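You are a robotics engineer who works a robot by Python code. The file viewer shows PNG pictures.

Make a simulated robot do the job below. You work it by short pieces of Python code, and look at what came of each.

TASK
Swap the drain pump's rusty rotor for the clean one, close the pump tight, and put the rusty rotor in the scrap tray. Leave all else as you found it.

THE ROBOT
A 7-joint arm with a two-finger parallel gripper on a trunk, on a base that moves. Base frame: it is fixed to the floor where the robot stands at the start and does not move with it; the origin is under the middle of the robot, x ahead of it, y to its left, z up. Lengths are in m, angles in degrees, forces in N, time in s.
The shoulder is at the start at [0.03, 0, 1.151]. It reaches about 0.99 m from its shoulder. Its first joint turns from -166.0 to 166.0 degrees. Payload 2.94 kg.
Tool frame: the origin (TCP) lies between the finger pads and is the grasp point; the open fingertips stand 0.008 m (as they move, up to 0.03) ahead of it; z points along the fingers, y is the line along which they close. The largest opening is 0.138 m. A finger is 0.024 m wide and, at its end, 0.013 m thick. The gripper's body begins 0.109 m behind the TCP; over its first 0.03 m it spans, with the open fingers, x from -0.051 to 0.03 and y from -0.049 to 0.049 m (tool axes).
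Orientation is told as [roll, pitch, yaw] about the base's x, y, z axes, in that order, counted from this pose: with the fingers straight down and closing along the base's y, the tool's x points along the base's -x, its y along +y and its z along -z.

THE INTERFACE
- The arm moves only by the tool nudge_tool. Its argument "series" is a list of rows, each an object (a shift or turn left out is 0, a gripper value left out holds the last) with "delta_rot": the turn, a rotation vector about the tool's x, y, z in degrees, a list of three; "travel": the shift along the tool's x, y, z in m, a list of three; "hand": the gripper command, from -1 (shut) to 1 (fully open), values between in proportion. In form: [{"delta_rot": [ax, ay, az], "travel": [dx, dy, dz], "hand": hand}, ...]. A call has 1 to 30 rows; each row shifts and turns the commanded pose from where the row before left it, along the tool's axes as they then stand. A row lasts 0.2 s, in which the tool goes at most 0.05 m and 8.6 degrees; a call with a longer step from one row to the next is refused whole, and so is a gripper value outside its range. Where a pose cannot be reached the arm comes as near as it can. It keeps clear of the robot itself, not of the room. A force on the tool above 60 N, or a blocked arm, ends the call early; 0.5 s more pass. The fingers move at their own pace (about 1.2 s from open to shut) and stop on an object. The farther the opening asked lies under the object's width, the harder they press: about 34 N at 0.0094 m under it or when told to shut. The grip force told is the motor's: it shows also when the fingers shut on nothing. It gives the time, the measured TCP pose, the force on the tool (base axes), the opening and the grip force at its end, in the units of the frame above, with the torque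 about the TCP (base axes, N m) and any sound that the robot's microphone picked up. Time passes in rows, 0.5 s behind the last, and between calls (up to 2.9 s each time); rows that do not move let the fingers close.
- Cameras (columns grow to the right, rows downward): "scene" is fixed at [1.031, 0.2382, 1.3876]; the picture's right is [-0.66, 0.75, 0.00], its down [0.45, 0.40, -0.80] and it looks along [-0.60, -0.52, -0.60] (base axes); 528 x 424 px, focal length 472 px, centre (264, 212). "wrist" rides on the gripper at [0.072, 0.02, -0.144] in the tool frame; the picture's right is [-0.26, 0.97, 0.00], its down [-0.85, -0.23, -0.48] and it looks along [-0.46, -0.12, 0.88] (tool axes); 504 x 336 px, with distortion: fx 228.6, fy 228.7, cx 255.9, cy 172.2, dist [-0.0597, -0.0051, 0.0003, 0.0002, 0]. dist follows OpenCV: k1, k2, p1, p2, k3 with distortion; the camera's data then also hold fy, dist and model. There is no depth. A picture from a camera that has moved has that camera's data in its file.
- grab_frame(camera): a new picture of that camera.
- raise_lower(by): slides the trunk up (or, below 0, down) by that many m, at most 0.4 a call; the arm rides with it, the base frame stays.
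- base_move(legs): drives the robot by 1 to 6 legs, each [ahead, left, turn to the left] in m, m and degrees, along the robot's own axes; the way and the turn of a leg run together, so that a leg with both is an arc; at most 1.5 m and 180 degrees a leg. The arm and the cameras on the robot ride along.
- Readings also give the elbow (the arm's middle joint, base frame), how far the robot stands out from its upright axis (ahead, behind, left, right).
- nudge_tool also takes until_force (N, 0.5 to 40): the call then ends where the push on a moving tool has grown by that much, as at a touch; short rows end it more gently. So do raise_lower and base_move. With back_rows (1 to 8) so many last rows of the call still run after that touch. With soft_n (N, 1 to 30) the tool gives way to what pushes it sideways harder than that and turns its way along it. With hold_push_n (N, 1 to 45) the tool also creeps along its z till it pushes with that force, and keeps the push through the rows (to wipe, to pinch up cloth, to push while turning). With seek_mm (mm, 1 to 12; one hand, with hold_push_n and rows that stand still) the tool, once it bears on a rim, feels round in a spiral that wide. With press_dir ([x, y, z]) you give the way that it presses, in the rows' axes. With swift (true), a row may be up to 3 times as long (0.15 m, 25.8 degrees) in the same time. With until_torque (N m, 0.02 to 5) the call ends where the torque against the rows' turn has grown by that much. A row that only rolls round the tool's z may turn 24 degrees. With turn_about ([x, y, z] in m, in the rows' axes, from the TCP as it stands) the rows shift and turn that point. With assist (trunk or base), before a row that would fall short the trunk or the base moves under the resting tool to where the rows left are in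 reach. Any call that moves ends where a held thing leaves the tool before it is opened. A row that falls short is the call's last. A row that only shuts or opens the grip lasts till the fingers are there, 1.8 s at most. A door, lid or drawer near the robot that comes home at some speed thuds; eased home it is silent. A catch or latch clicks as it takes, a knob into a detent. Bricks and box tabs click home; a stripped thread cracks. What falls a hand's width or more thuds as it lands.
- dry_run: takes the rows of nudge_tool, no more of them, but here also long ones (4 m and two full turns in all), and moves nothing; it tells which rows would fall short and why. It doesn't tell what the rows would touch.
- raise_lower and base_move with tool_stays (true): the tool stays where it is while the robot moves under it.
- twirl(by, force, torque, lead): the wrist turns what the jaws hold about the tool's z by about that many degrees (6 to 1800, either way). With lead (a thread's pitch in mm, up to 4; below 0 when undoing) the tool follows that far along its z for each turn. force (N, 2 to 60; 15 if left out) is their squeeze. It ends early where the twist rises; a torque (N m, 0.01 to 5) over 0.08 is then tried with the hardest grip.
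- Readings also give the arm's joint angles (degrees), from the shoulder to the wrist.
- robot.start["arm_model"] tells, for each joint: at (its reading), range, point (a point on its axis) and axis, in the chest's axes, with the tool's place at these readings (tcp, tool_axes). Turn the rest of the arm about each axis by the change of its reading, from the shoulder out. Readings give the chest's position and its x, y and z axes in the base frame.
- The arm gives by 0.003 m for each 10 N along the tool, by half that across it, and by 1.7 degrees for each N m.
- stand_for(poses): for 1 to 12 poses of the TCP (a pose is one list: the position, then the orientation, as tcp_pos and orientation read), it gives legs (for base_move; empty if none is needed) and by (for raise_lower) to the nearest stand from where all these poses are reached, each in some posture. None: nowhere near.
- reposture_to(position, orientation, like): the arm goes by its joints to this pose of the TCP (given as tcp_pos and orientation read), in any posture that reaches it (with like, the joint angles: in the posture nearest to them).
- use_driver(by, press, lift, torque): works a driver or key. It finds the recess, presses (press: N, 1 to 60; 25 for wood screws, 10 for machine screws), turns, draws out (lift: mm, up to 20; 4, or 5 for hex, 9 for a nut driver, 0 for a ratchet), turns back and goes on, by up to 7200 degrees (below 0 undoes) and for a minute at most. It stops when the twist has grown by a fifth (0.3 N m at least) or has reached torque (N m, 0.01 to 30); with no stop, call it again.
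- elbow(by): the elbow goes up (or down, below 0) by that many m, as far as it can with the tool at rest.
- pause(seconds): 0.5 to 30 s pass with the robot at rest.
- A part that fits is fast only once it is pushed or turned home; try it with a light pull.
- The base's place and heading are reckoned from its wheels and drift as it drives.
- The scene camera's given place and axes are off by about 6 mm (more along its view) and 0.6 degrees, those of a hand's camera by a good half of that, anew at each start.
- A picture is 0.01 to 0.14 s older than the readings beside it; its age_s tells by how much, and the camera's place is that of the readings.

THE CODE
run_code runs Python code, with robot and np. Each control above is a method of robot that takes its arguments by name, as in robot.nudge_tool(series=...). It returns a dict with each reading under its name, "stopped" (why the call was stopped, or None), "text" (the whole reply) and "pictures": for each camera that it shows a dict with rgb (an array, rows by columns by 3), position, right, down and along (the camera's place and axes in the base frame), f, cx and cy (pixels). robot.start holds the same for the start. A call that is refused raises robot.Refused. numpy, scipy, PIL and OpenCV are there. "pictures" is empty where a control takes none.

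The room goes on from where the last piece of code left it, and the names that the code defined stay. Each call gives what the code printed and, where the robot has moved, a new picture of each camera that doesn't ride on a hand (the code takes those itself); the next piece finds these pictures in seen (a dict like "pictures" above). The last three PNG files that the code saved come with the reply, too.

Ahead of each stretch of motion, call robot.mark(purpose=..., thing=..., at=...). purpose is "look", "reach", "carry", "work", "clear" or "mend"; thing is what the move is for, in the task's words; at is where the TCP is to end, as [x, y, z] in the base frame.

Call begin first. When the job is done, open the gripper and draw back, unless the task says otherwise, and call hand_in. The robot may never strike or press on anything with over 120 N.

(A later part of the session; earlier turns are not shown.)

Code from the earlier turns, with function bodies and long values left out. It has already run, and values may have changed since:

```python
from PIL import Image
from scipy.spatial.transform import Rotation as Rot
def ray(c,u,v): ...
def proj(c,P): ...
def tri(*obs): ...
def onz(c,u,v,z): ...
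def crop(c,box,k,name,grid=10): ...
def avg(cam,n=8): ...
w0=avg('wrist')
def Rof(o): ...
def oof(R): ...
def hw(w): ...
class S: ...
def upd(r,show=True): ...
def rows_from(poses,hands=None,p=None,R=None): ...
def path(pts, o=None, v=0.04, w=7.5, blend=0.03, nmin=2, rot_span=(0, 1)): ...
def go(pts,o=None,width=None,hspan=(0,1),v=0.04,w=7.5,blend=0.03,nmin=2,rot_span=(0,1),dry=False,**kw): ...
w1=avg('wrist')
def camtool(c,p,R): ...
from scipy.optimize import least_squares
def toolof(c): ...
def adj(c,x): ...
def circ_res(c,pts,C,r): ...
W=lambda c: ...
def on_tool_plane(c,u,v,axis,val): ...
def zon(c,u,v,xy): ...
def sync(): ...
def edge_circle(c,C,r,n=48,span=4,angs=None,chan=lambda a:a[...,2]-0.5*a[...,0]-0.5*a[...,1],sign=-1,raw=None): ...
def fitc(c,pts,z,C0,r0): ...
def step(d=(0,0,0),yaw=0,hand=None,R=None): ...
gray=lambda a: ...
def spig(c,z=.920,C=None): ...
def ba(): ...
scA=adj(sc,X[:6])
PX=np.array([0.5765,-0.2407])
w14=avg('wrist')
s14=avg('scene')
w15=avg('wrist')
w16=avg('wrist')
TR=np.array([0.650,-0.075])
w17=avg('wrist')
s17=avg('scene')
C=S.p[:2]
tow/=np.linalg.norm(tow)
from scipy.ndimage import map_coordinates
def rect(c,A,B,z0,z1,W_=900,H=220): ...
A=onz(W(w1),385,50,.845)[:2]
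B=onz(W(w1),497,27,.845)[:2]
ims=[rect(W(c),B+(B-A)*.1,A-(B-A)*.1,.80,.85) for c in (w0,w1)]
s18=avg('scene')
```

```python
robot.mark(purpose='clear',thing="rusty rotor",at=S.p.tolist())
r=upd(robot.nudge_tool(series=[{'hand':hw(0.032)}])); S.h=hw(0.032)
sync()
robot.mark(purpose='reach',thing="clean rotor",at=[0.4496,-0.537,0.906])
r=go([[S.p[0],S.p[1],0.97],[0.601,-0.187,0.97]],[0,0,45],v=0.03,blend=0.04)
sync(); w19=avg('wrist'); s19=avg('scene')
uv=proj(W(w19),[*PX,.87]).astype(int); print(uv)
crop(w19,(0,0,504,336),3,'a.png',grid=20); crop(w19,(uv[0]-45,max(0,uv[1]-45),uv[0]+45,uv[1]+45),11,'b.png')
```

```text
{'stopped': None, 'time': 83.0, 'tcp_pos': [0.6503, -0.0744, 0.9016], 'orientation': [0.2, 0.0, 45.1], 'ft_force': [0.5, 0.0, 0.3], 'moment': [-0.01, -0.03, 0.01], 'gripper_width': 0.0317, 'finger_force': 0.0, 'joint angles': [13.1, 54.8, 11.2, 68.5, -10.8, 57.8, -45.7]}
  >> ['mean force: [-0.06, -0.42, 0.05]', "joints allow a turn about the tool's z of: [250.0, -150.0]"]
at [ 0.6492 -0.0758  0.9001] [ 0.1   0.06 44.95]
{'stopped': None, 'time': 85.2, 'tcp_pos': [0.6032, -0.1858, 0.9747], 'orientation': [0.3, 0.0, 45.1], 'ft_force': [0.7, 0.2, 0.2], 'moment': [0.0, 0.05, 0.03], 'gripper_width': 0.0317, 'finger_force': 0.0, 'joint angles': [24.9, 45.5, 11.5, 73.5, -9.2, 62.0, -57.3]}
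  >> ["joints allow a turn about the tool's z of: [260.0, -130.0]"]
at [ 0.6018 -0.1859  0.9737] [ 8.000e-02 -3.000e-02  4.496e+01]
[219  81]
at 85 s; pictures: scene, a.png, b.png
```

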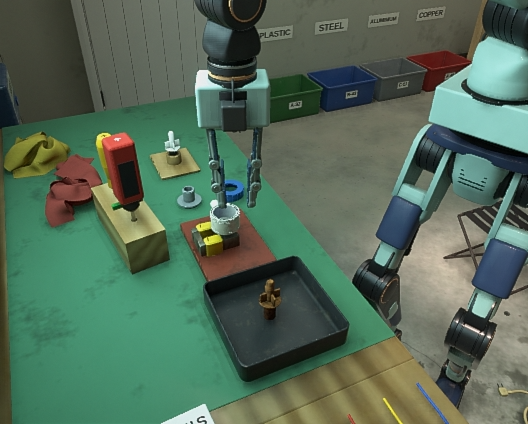

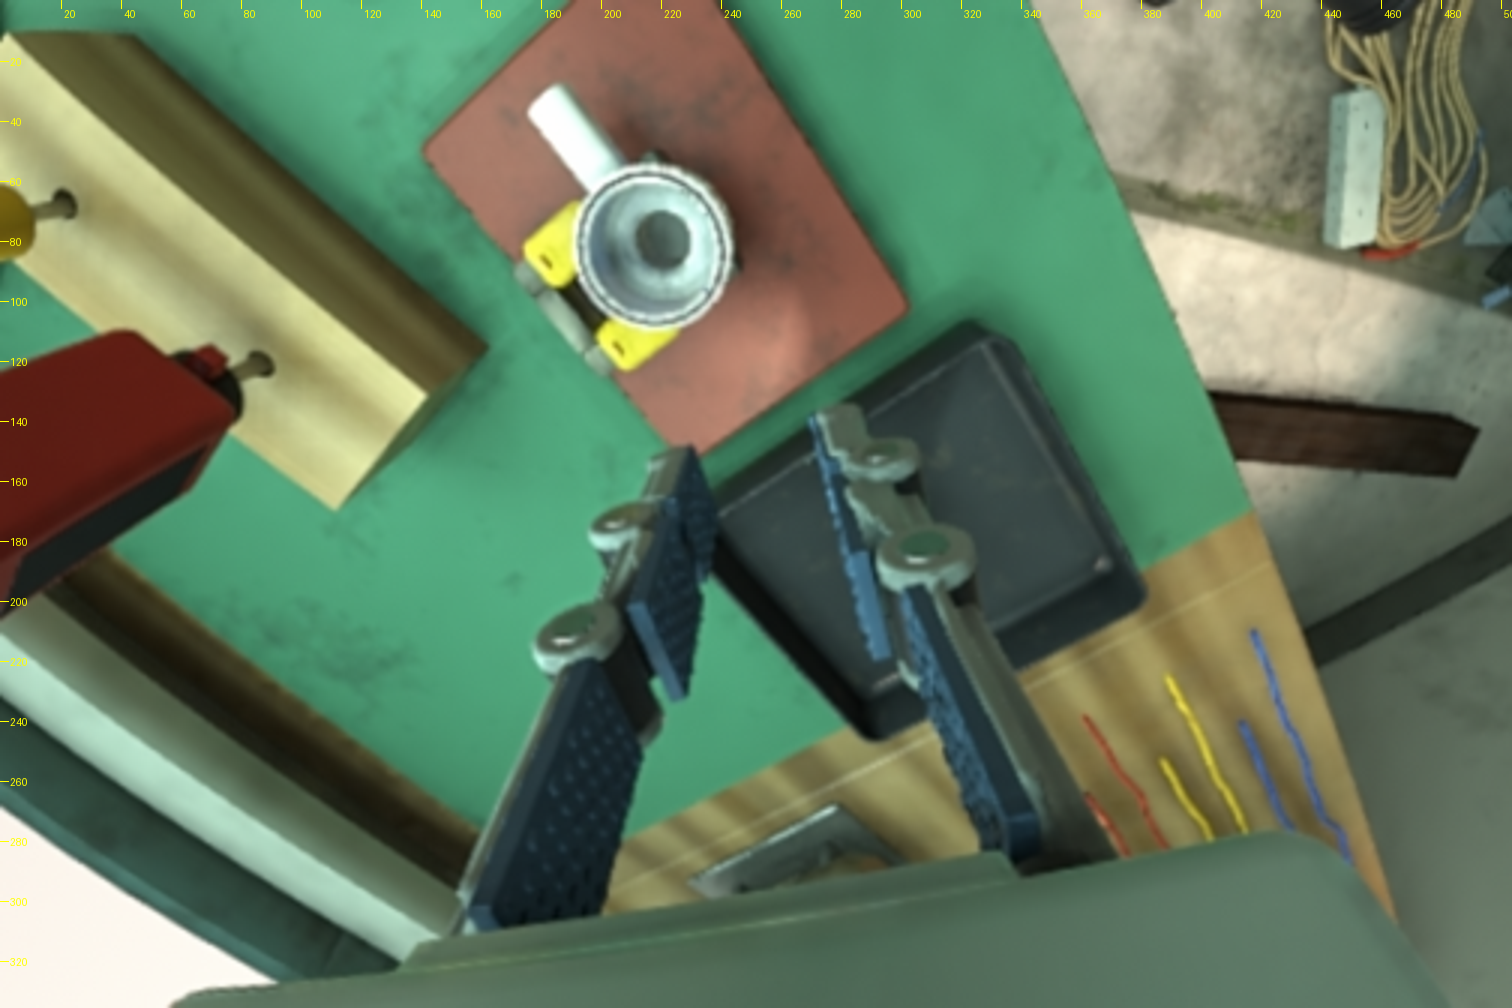

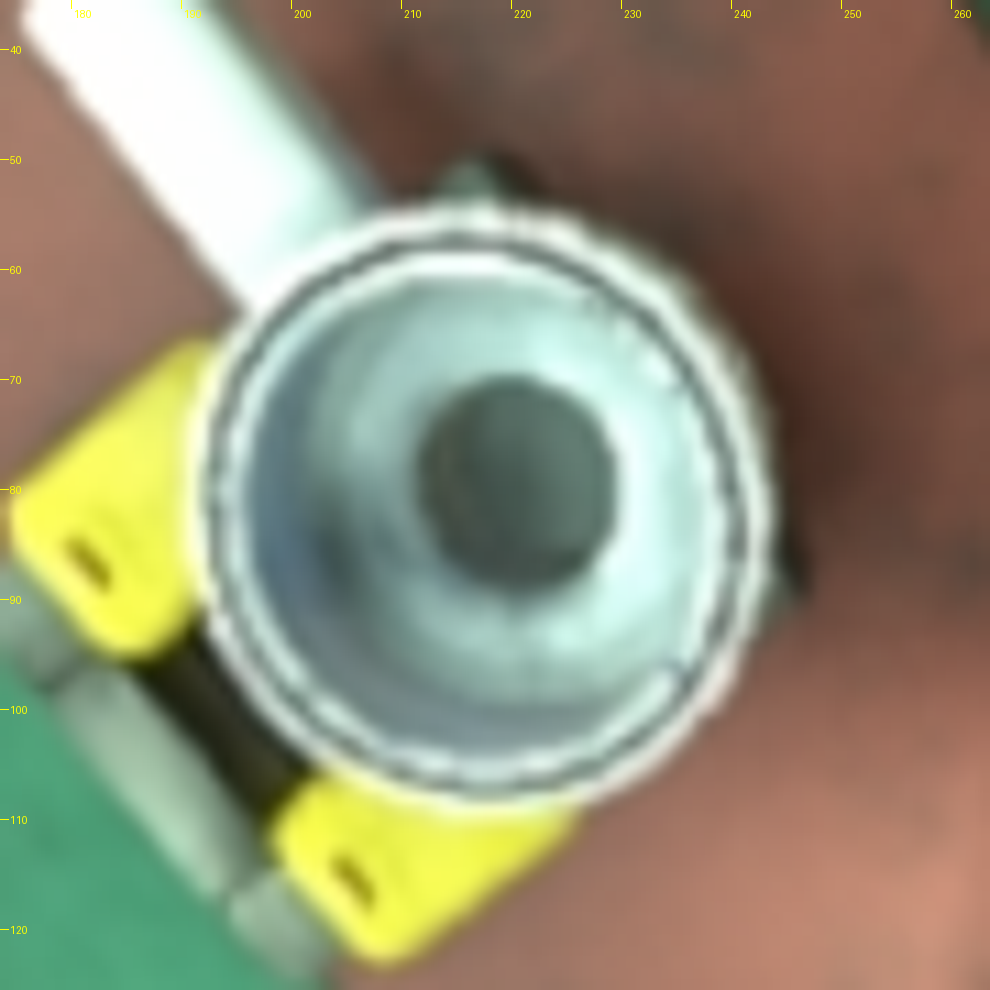

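```python
CL=np.array([0.4496,-0.537])
r=go([[*CL,0.965],[*CL,0.913]],[0,0,45],width=0.03,v=0.04,blend=0.045)
sync(); w20=avg('wrist'); s20=avg('scene')
crop(w20,(200,100,310,200),10,'b.png'); crop(s20,(140,105,210,185),13,'c.png')
```

```text
{'stopped': None, 'time': 88.5, 'tcp_pos': [0.4491, -0.5373, 0.9134], 'orientation': [-0.2, 0.3, 45.0], 'ft_force': [-0.4, -0.5, -1.7], 'moment': [-0.03, 0.02, 0.01], 'gripper_width': 0.0303, 'finger_force': 0.0, 'joint angles': [55.5, 65.2, 9.1, 45.2, -9.0, 69.9, -93.5]}
  >> ["joints allow a turn about the tool's z of: [280.0, -90.0]"]
at [ 0.4478 -0.5381  0.9145] [-0.22  0.26 45.05]
at 88 s; pictures: scene, b.png, c.png
```

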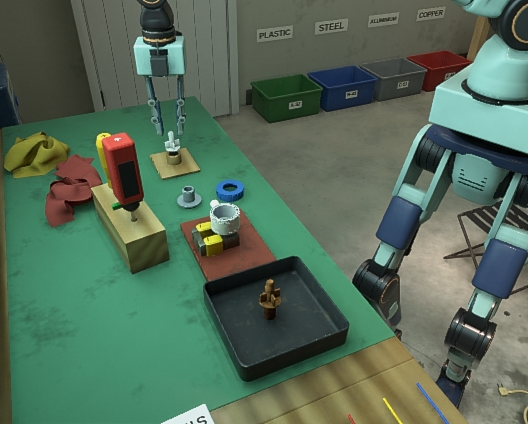

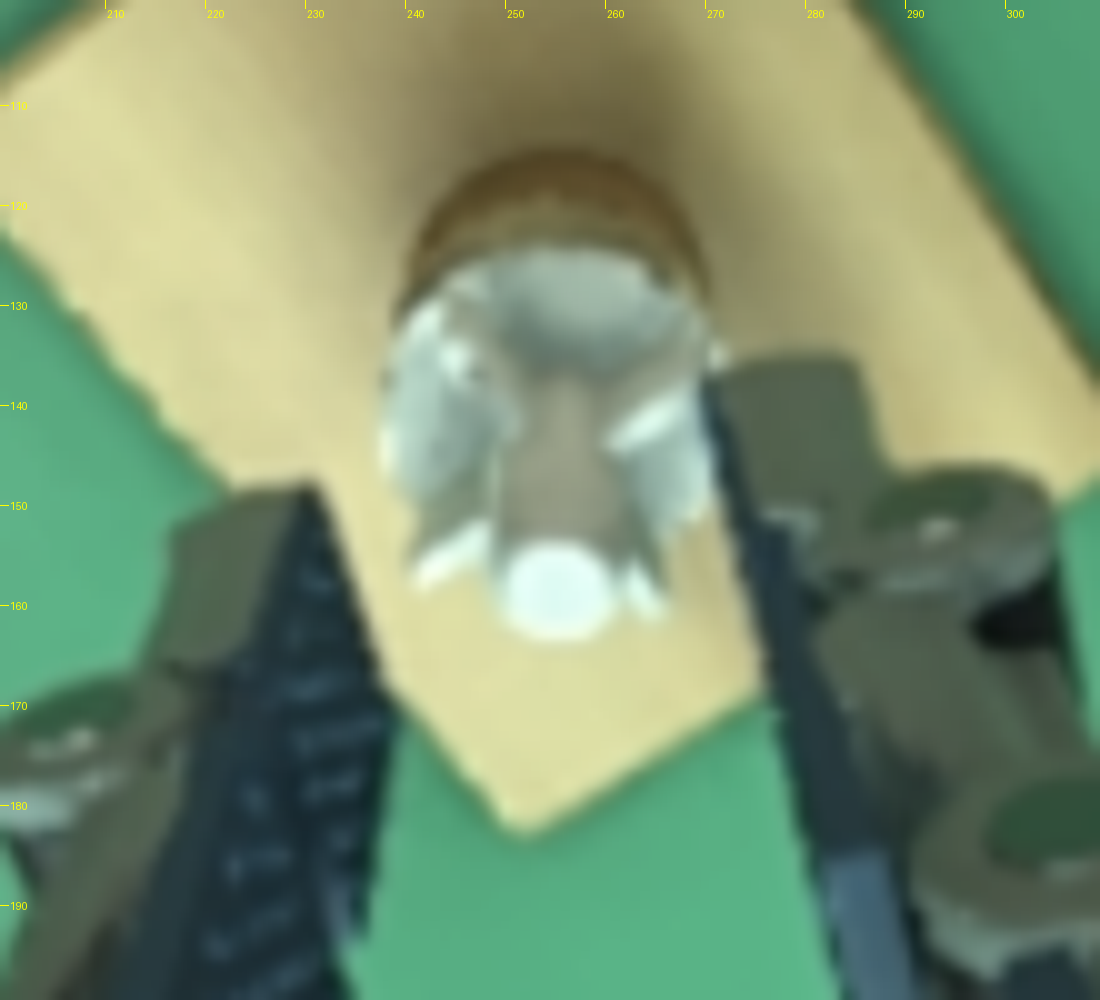

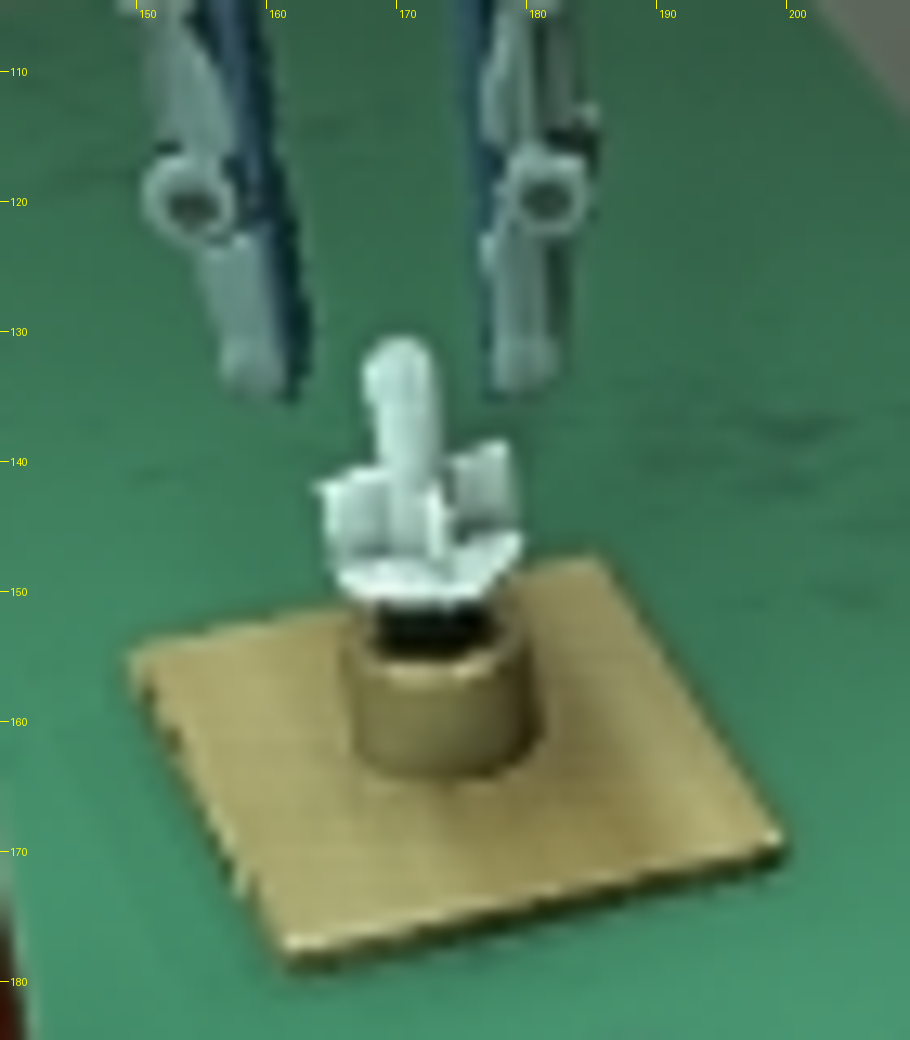

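```python
P,e=tri((W(w20),255.2,158.4),(scA,170.2,131.8)); print(P,e,(P-S.p).round(4),(S.R.T@(P-S.p)).round(4))
print(onz(W(w20),255.2,158.4,.8863))
p,R=toolof(w20)
for uv,y in [((161.5,135.5),-.016),((178.3,134.7),.016)]:
    q=p+R@[-.0112,y,.029]; print(zon(scA,*uv,q[:2]),q.round(4))
```

```text
[ 0.4499 -0.5361  0.8877] [0.0006, 0.0006] [ 0.0021  0.002  -0.0268] [-0.003   0.0001  0.0267]
[ 0.4499 -0.5354  0.8863]
[ 0.4697 -0.5436  0.8837] [ 0.4671 -0.5417  0.8855]
[ 0.4432 -0.5181  0.8843] [ 0.4444 -0.5191  0.8853]
at 88 s; pictures: none, as the robot has not moved
```

```python
robot.mark(purpose='reach',thing="clean rotor",at=[0.4499,-0.536,0.9065])
r=upd(robot.nudge_tool(series=[step((0.0012,0.0012,-0.004),hand=hw(0.025)),step((0.0008,0.0008,-0.0035),hand=hw(0.02)),{'hand':-1},{}])); S.h=-1
sync(); CLgrip=(S.p.copy(),S.R.copy()); w21=avg('wrist'); s21=avg('scene')
crop(w21,(215,105,295,185),12,'a.png');crop(w17,(215,105,295,185),12,'b.png'); crop(s21,(140,105,210,185),13,'c.png')
```

```text
{'stopped': None, 'time': 89.9, 'tcp_pos': [0.4523, -0.5363, 0.9042], 'orientation': [-0.2, 0.4, 45.0], 'ft_force': [-0.5, -0.5, 0.6], 'moment': [0.0, -0.03, 0.0], 'gripper_width': 0.0121, 'finger_force': 33.7, 'joint angles': [55.1, 65.9, 9.0, 45.1, -9.1, 69.3, -93.2]}
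  >> ['mean force: [0.06, -0.22, 0.1]', "joints allow a turn about the tool's z of: [280.0, -90.0]"]
at [ 0.4521 -0.5357  0.9046] [-0.22  0.25 45.07]
at 90 s; pictures: scene, a.png, b.png, c.png
```

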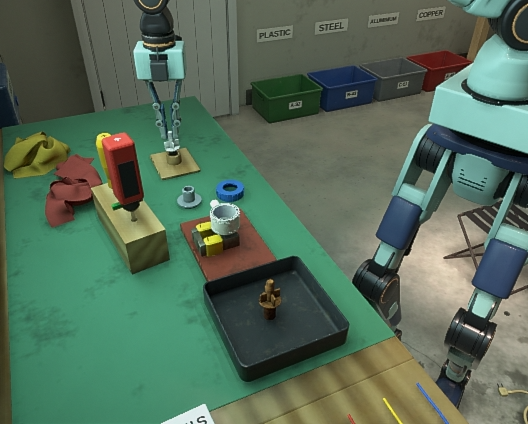

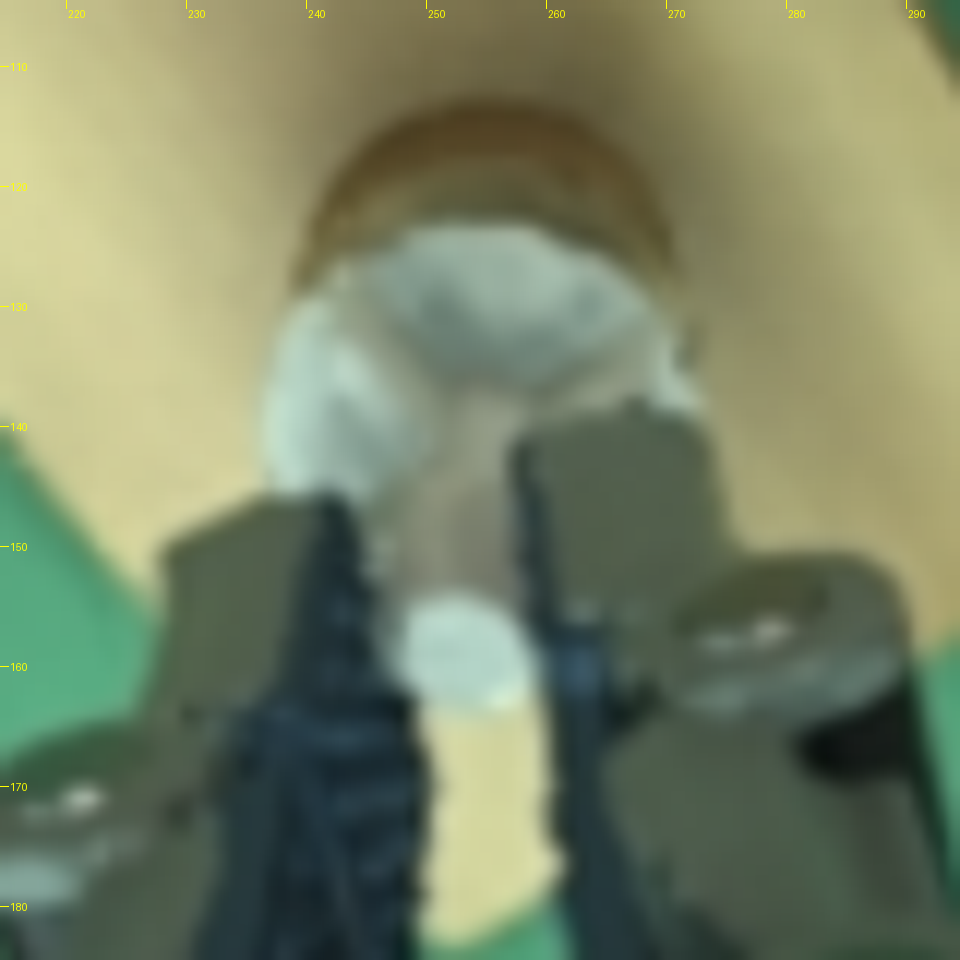

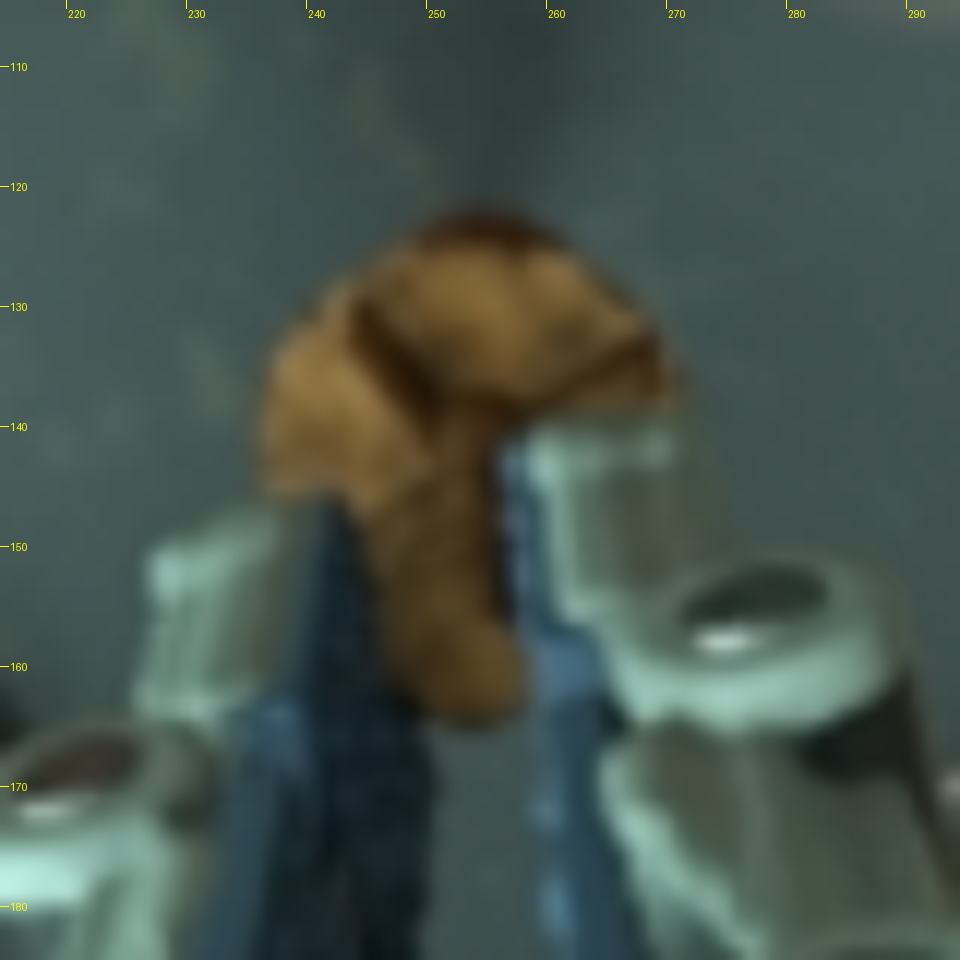

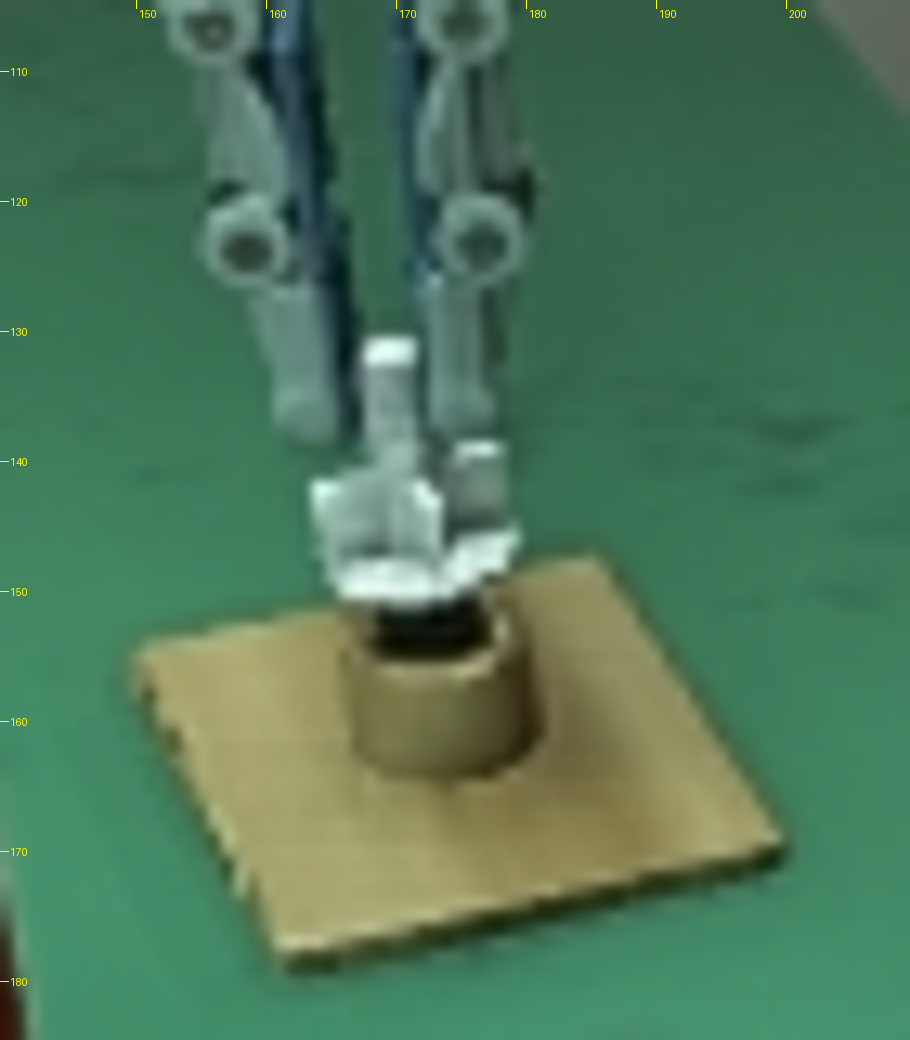

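```python
robot.mark(purpose='carry',thing="clean rotor",at=[*PX,0.919])
ps=path([[S.p[0],S.p[1],1.015],[0.5770,-0.2405,1.012],[0.5770,-0.2405,0.988]],[0,0,45],v=0.028,blend=0.05)
rows=rows_from([(S.p+[0,0,.002],S.R)]+ps)
r=upd(robot.nudge_tool(series=rows))
sync(); w22=avg('wrist'); s22=avg('scene')
crop(w22,(210,90,300,180),11,'a.png'); crop(s22,(190,150,260,240),12,'c.png')
```

```text
{'stopped': None, 'time': 94.1, 'tcp_pos': [0.5781, -0.2425, 0.9904], 'orientation': [0.0, -0.1, 45.1], 'ft_force': [0.0, 0.1, -0.2], 'moment': [0.02, 0.0, 0.02], 'gripper_width': 0.0121, 'finger_force': 33.7, 'joint angles': [30.5, 44.0, 11.0, 73.3, -8.3, 63.5, -63.9]}
  >> ["joints allow a turn about the tool's z of: [270.0, -130.0]"]
at [ 0.5788 -0.2435  0.9909] [ 0.07 -0.12 45.09]
at 94 s; pictures: scene, a.png, c.png
```

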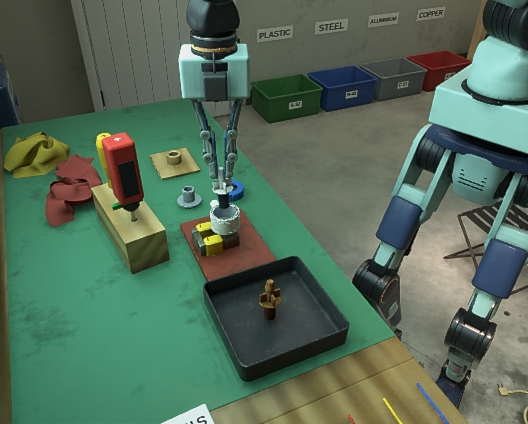

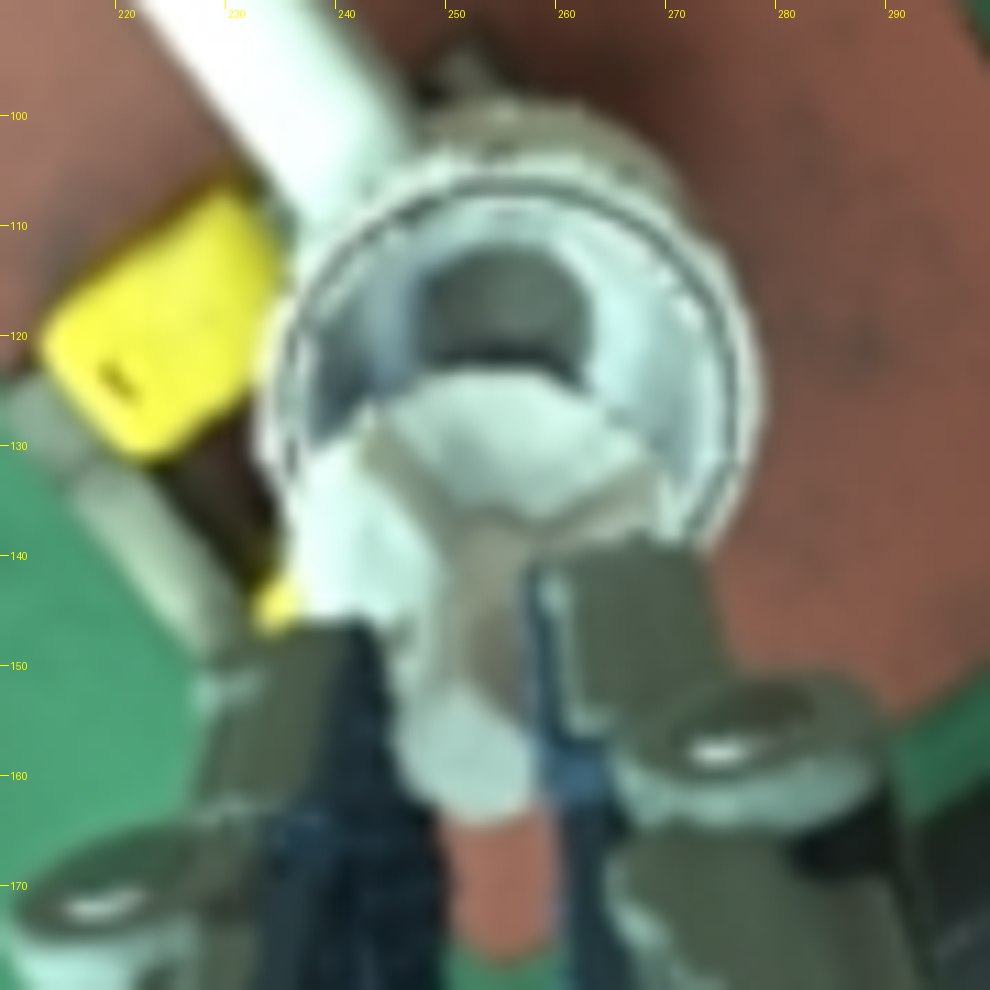

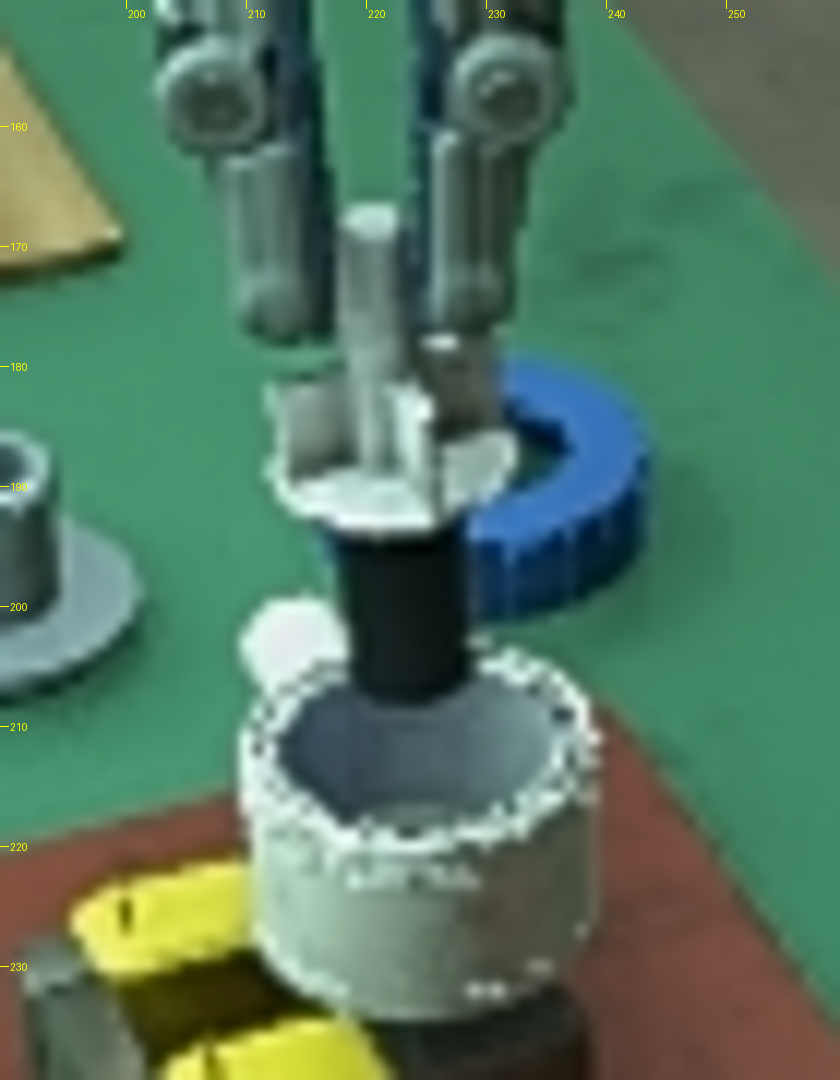

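```python
cw=W(w22)
def seal(c,angs=range(0,360,8)):
    from scipy.ndimage import map_coordinates
    cw=W(c); C=PX.copy(); img=c['rgb'].astype(float).mean(-1)
    for it in range(3):
        pts=[]
        for a in np.radians(list(angs)):
            e=np.array([np.cos(a),np.sin(a),0]); q=proj(cw,np.r_[C,.8887]+.0222*e); d=proj(cw,np.r_[C,.8887]+.0232*e)-q; d/=np.linalg.norm(d)
            t=np.arange(-1.6,1.61,.1); v=map_coordinates(img,[q[1]+d[1]*t,q[0]+d[0]*t],order=3); i=v.argmin()
            if 1<i<len(t)-2 and min(v[0],v[-1])-v[i]>15: pts.append(q+d*t[i])
        (x,y,rr),e=fitc(cw,pts,.8887,C,.0222); C=np.array([x,y])
    return C,rr,e,len(pts)
for c in (w14,w15,w16,w19,w22): print(seal(c),toolof(c)[0].round(4))
def foot(cw,uvw,uvs,r=.0092):
    def f(x):
        a=cw['position'][:2]-x[:2]; a/=np.linalg.norm(a); b=scA['position'][:2]-x[:2]; b/=np.linalg.norm(b)
        return np.r_[proj(cw,x+np.r_[a*r,0])-uvw,proj(scA,x+np.r_[b*r,0])-uvs]
    o=least_squares(f,[*PX,.9],x_scale=.01); return o.x.round(4),o.fun.round(2)
print('foot',foot(cw,(255,120.8),(223.7,208.2)))
print('top',tri((cw,253,159.3),(scA,220.3,167.7)))
print(proj(scA,[*PX,.8887]),proj(scA,[*PX,.90]),proj(scA,[*PX,.973]))
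g=s22['rgb'].astype(float).mean(-1)
for v in (196,198,200,203,205): print(v,g[v,215:233].round().astype(int))
g=w22['rgb'].astype(float).mean(-1); print(g[117:126,247:264].round().astype(int))
```

```text
(array([ 0.5773, -0.2396]), np.float64(0.0227), np.float64(0.08), 25) [ 0.5761 -0.2407  0.9277]
(array([ 0.5762, -0.241 ]), np.float64(0.0226), np.float64(0.1), 23) [ 0.5773 -0.2416  0.9193]
(array([ 0.5771, -0.2394]), np.float64(0.0226), np.float64(0.1), 25) [ 0.5772 -0.2401  0.9363]
(array([ 0.5765, -0.2407]), np.float64(0.0226), np.float64(0.06), 45) [ 0.6018 -0.1859  0.9737]
(array([ 0.5771, -0.2416]), np.float64(0.0227), np.float64(0.09), 24) [ 0.5788 -0.2435  0.9909]
foot (array([ 0.5763, -0.2427,  0.9001]), array([ 0.25, -0.06, -0.37, -0.01]))
top (array([ 0.5772, -0.2443,  0.975 ]), [0.0003, 0.0003])
[224.15038202 210.80002273] [223.88285392 205.55004605] [222.039296   169.37202914]
196 [103 114  90  41  24  21  17  17  15  14  14  14  14  29  54  43  48  93]
198 [103 107 121  54  25  27  27  24  22  19  17  17  16  28  59  50  48  59]
200 [233 222 165  75  27  28  28  25  24  21  18  17  17  27  65  46  39  51]
203 [232 231 232 202  64  25  30  29  27  24  19  19  16  40 129 139  81  91]
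205 [228 151 150 130  42  28  32  30  27  24  21  18  19  14  78 203 219 210]
[[117  92  75  74  80  81  86  94  99 104 105 104 106 106 103 107 149]
 [114  90  81  77  80  83  87  93 102 106 106 106 106 104 100 104 141]
 [114  91  85  79  79  81  85  91  99 105 106 104 101  97  98 107 139]
 [112  90  85  80  75  76  77  79  81  87  91  88  85  89  97 108 138]
 [110  88  81  75  67  65  63  60  57  61  66  65  68  80  94 106 139]
 [111  90  76  64  58  63  59  52  50  51  53  53  56  67  84 109 157]
 [117 109  98  94 105 119 116 110 110 111 111 105  89  68  70 113 180]
 [126 144 157 167 185 197 197 195 197 199 199 193 166 122  89 107 172]
 [142 171 191 199 210 218 218 217 219 221 224 226 216 191 158 139 161]]
at 94 s; pictures: none, as the robot has not moved
```

```python
def tied(c):
    C=seal(c)[0]; cw=W(c); cw['position']=cw['position']+np.r_[PX-C,0]; return cw
cw=tied(w22)
F,_=foot(cw,(254.6,120.4),(223.75,208.2)); T,e=tri((cw,253,159.3),(scA,220.3,167.7))
print(F,_,T,e,'off',(PX-F[:2]).round(4),'lean',np.degrees((T-F)[:2]/(T-F)[2]).round(2))
```

```text
[ 0.5757 -0.2425  0.8999] [ 0.08 -0.02 -0.12 -0.  ] [ 0.577  -0.2438  0.9751] [0.0002, 0.0002] off [0.0008 0.0018] lean [ 0.99 -0.99]
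at 94 s; pictures: none, as the robot has not moved
```

```python
robot.mark(purpose='work',thing="clean rotor (into the well)",at=[0.5774,-0.2395,0.919])
dR=Rot.from_rotvec(np.radians([-.9,-.9,0])); dp=np.array([-0.0006,0.0031,0])
ps=[]
for i in range(1,5):
    f=min(1,i/3); ps.append((S.p+dp*f+[0,0,-0.005*i],Rot.from_rotvec(dR.as_rotvec()*f).as_matrix()@S.R))
q,Q=ps[-1]
for i in range(1,16): ps.append((q+[0,0,-0.0037*i],Q))
print(ps[-1][0])
r=upd(robot.nudge_tool(series=rows_from(ps),until_force=6))
sync(); w23=avg('wrist'); s23=avg('scene')
crop(w23,(210,100,300,190),11,'a.png'); crop(s23,(190,170,260,250),12,'c.png')
```

```text
[ 0.57816787 -0.24039127  0.9154353 ]
{'stopped': "stopped in row 19: the force on the tool changed by as much as was asked; the commanded pose now lies on the row's line, as far along as the tool got", 'time': 98.7, 'tcp_pos': [0.5782, -0.2381, 0.9185], 'orientation': [-1.6, -0.2, 45.1], 'ft_force': [0.8, -0.2, 1.7], 'moment': [-0.04, -0.02, 0.0], 'gripper_width': 0.0121, 'finger_force': 33.7, 'joint angles': [29.4, 47.7, 9.8, 79.2, -9.8, 52.3, -62.1]}
  >> ["joints allow a turn about the tool's z of: [270.0, -130.0]", "stopped in row 19: the force on the tool changed by as much as was asked; the commanded pose now lies on the row's line, as far along as the tool got"]
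at [ 0.5746 -0.2395  0.9188] [-1.68 -0.13 45.12]
at 99 s; pictures: scene, a.png, c.png
```

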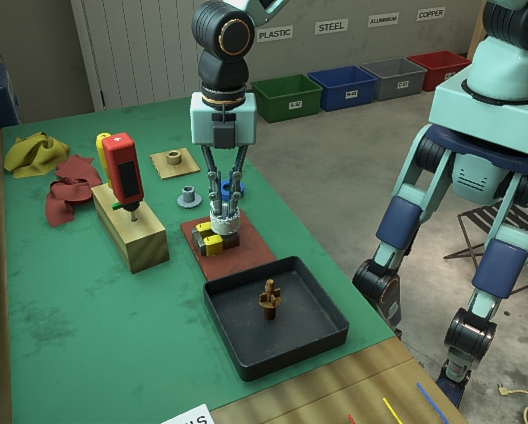

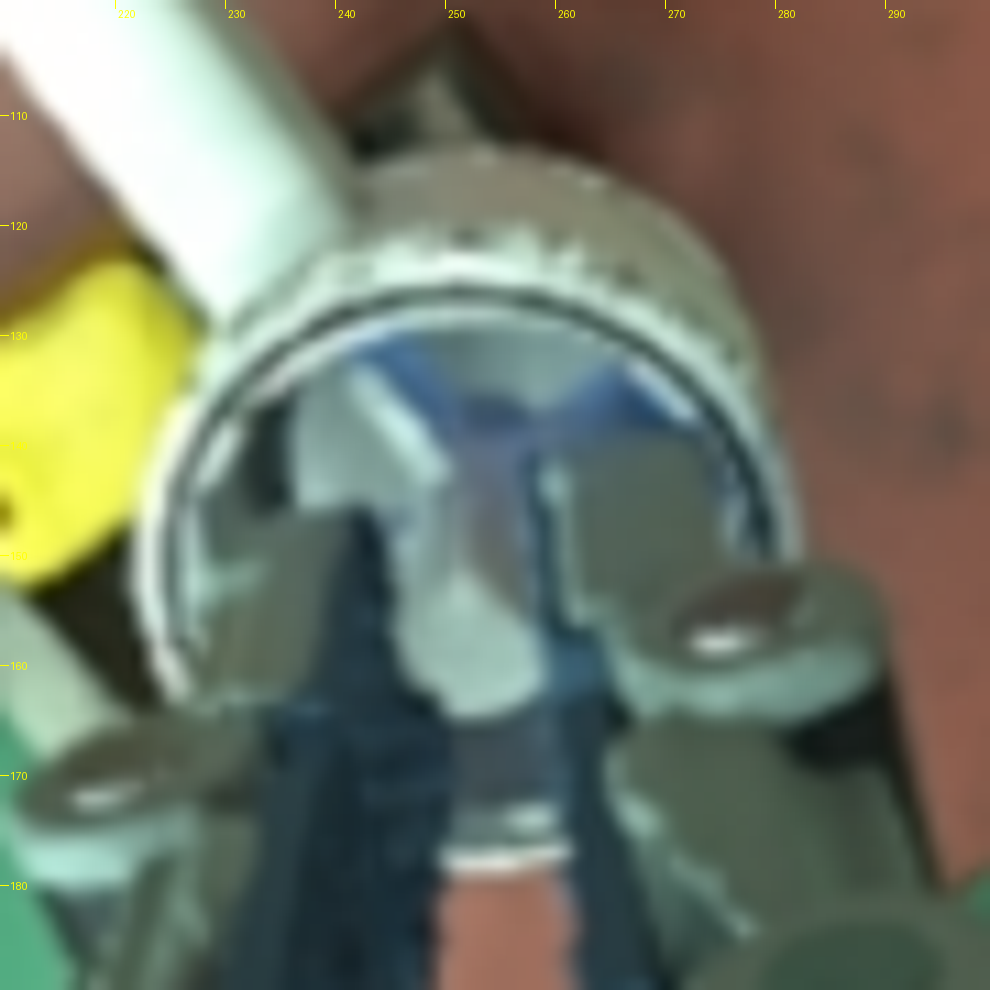

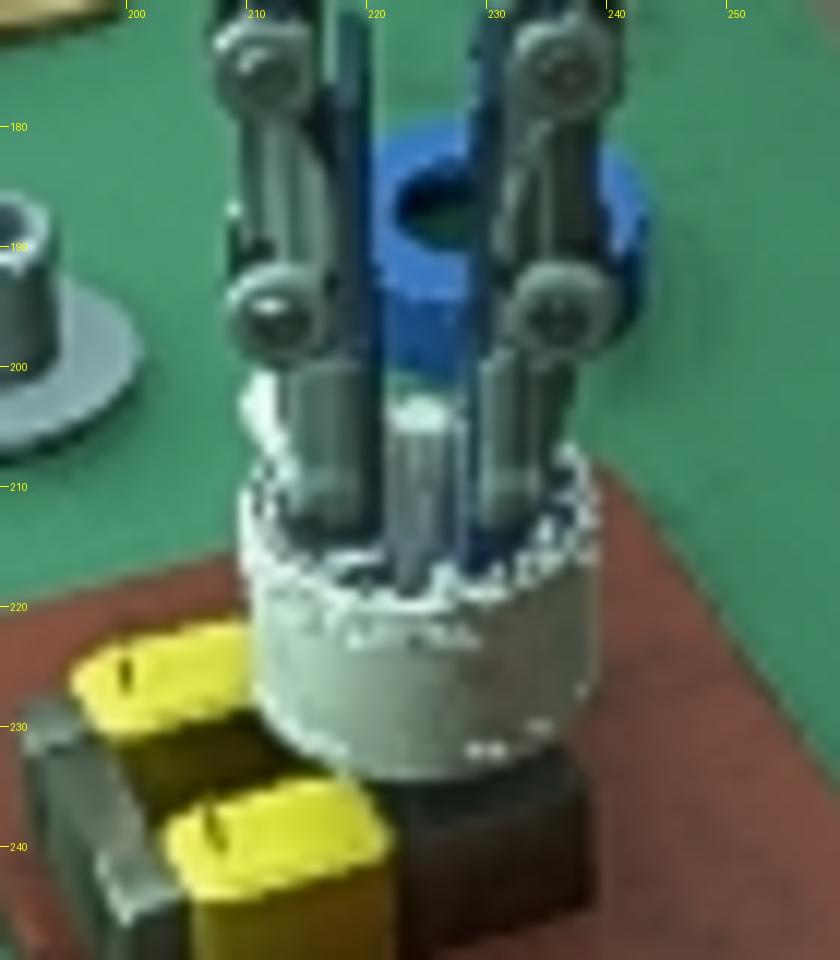

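```python
robot.mark(purpose='work',thing="clean rotor (press home)",at=[0.577,-0.2395,0.917])
r=upd(robot.nudge_tool(series=[step((0,0,-0.0014))]*2+[{},{}]))
sync(); w24=avg('wrist'); s24=avg('scene')
crop(w24,(210,100,300,190),11,'a.png'); crop(s24,(190,170,260,250),12,'c.png')
```

```text
{'stopped': None, 'time': 99.5, 'tcp_pos': [0.5784, -0.2382, 0.9185], 'orientation': [-1.6, -0.1, 45.1], 'ft_force': [0.4, 0.2, 3.8], 'moment': [-0.08, -0.07, 0.0], 'gripper_width': 0.0121, 'finger_force': 33.7, 'joint angles': [29.5, 47.9, 9.8, 78.9, -9.8, 52.6, -62.2]}
  >> ['mean force: [1.14, -0.79, 3.8]', "joints allow a turn about the tool's z of: [270.0, -130.0]"]
at [ 0.578  -0.2383  0.9181] [-1.46 -0.19 45.11]
at 100 s; pictures: scene, a.png, c.png
```

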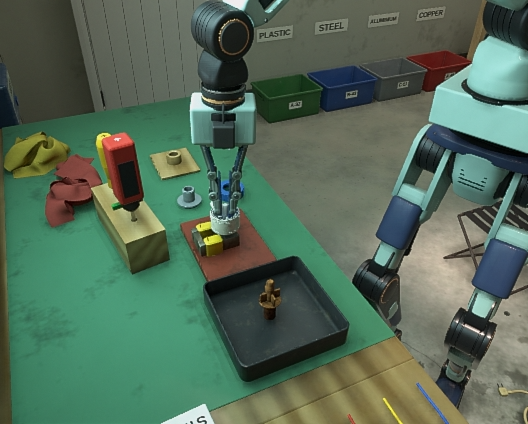

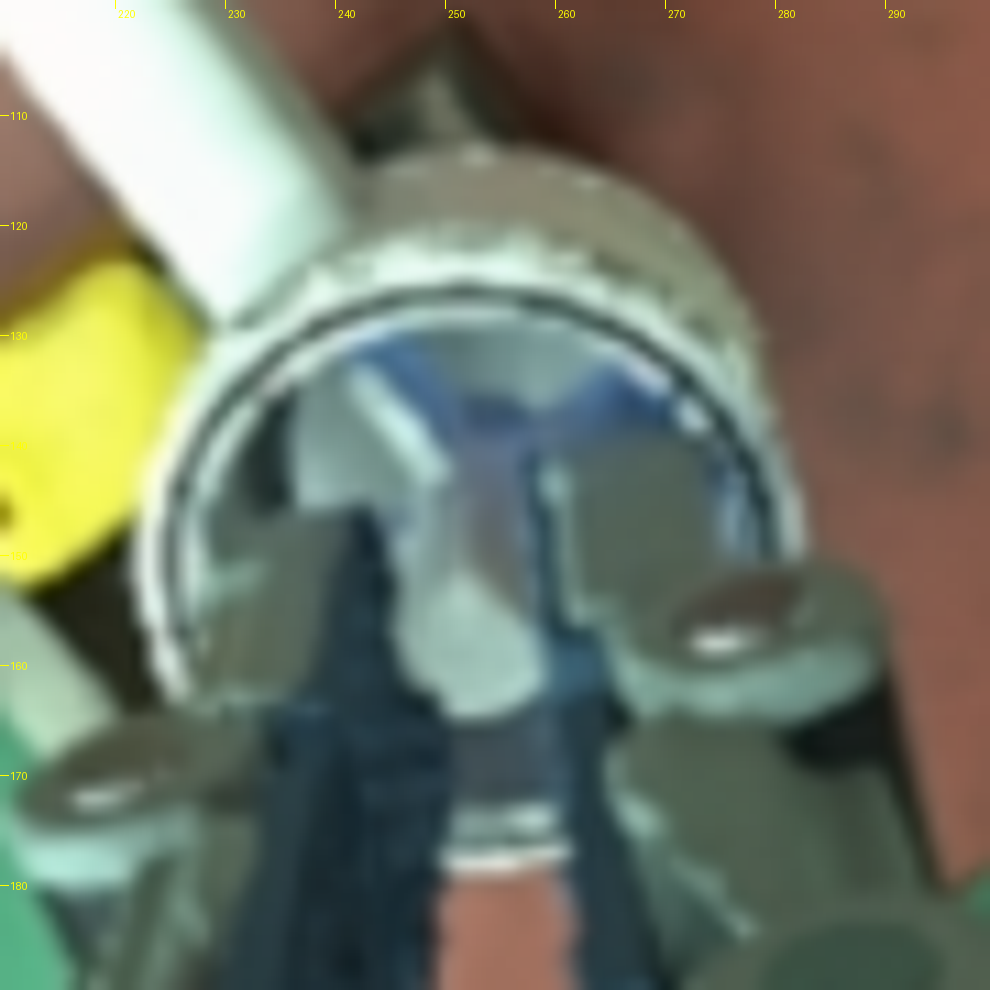

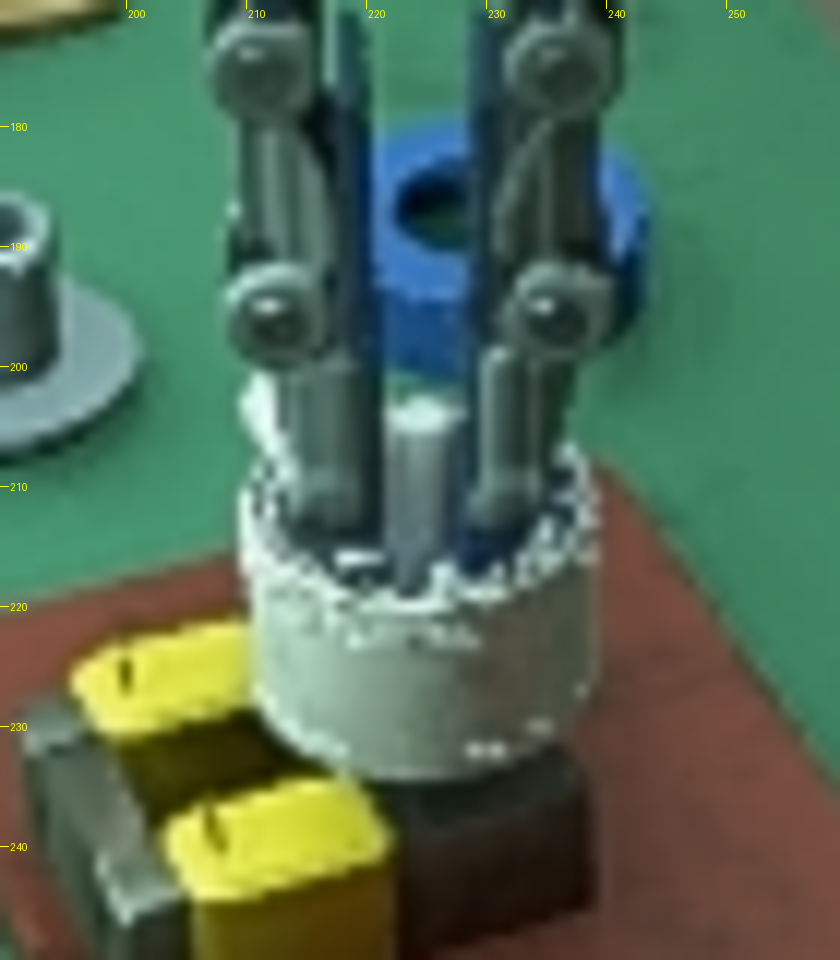

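```python
robot.mark(purpose='clear',thing="clean rotor",at=[0.577,-0.24,0.93])
r=upd(robot.nudge_tool(series=[step((0,0,0.001),hand=hw(0.016)),step((0,0,0.002),hand=hw(0.024)),step((0,0,0.005),hand=hw(0.030))])); S.h=hw(0.030)
sync(); w25=avg('wrist'); s25=avg('scene')
cw=tied(w25); print(seal(w25))
a=crop(s14,(205,195,245,230),14,'t.png'); b=crop(s25,(205,195,245,230),14,'t.png'); Image.fromarray(np.hstack([a,b])).save('a.png')
a=crop(w14,(220,115,290,185),9,'t.png'); b=crop(w25,(220,115,290,185),9,'t.png'); Image.fromarray(np.hstack([a,b])).save('b.png')
import os; os.remove('t.png')
```

```text
{'stopped': None, 'time': 100.7, 'tcp_pos': [0.5769, -0.2384, 0.9233], 'orientation': [-1.6, -0.1, 45.1], 'ft_force': [0.1, -0.4, 0.5], 'moment': [0.01, -0.01, -0.01], 'gripper_width': 0.0292, 'finger_force': 0.0, 'joint angles': [29.5, 47.3, 9.9, 79.0, -9.7, 53.1, -62.2]}
  >> ["joints allow a turn about the tool's z of: [270.0, -130.0]"]
at [ 0.577  -0.2376  0.9241] [-1.56 -0.15 45.17]
(array([ 0.5774, -0.2397]), np.float64(0.0227), np.float64(0.1), 26)
at 101 s; pictures: scene, a.png, b.png
```

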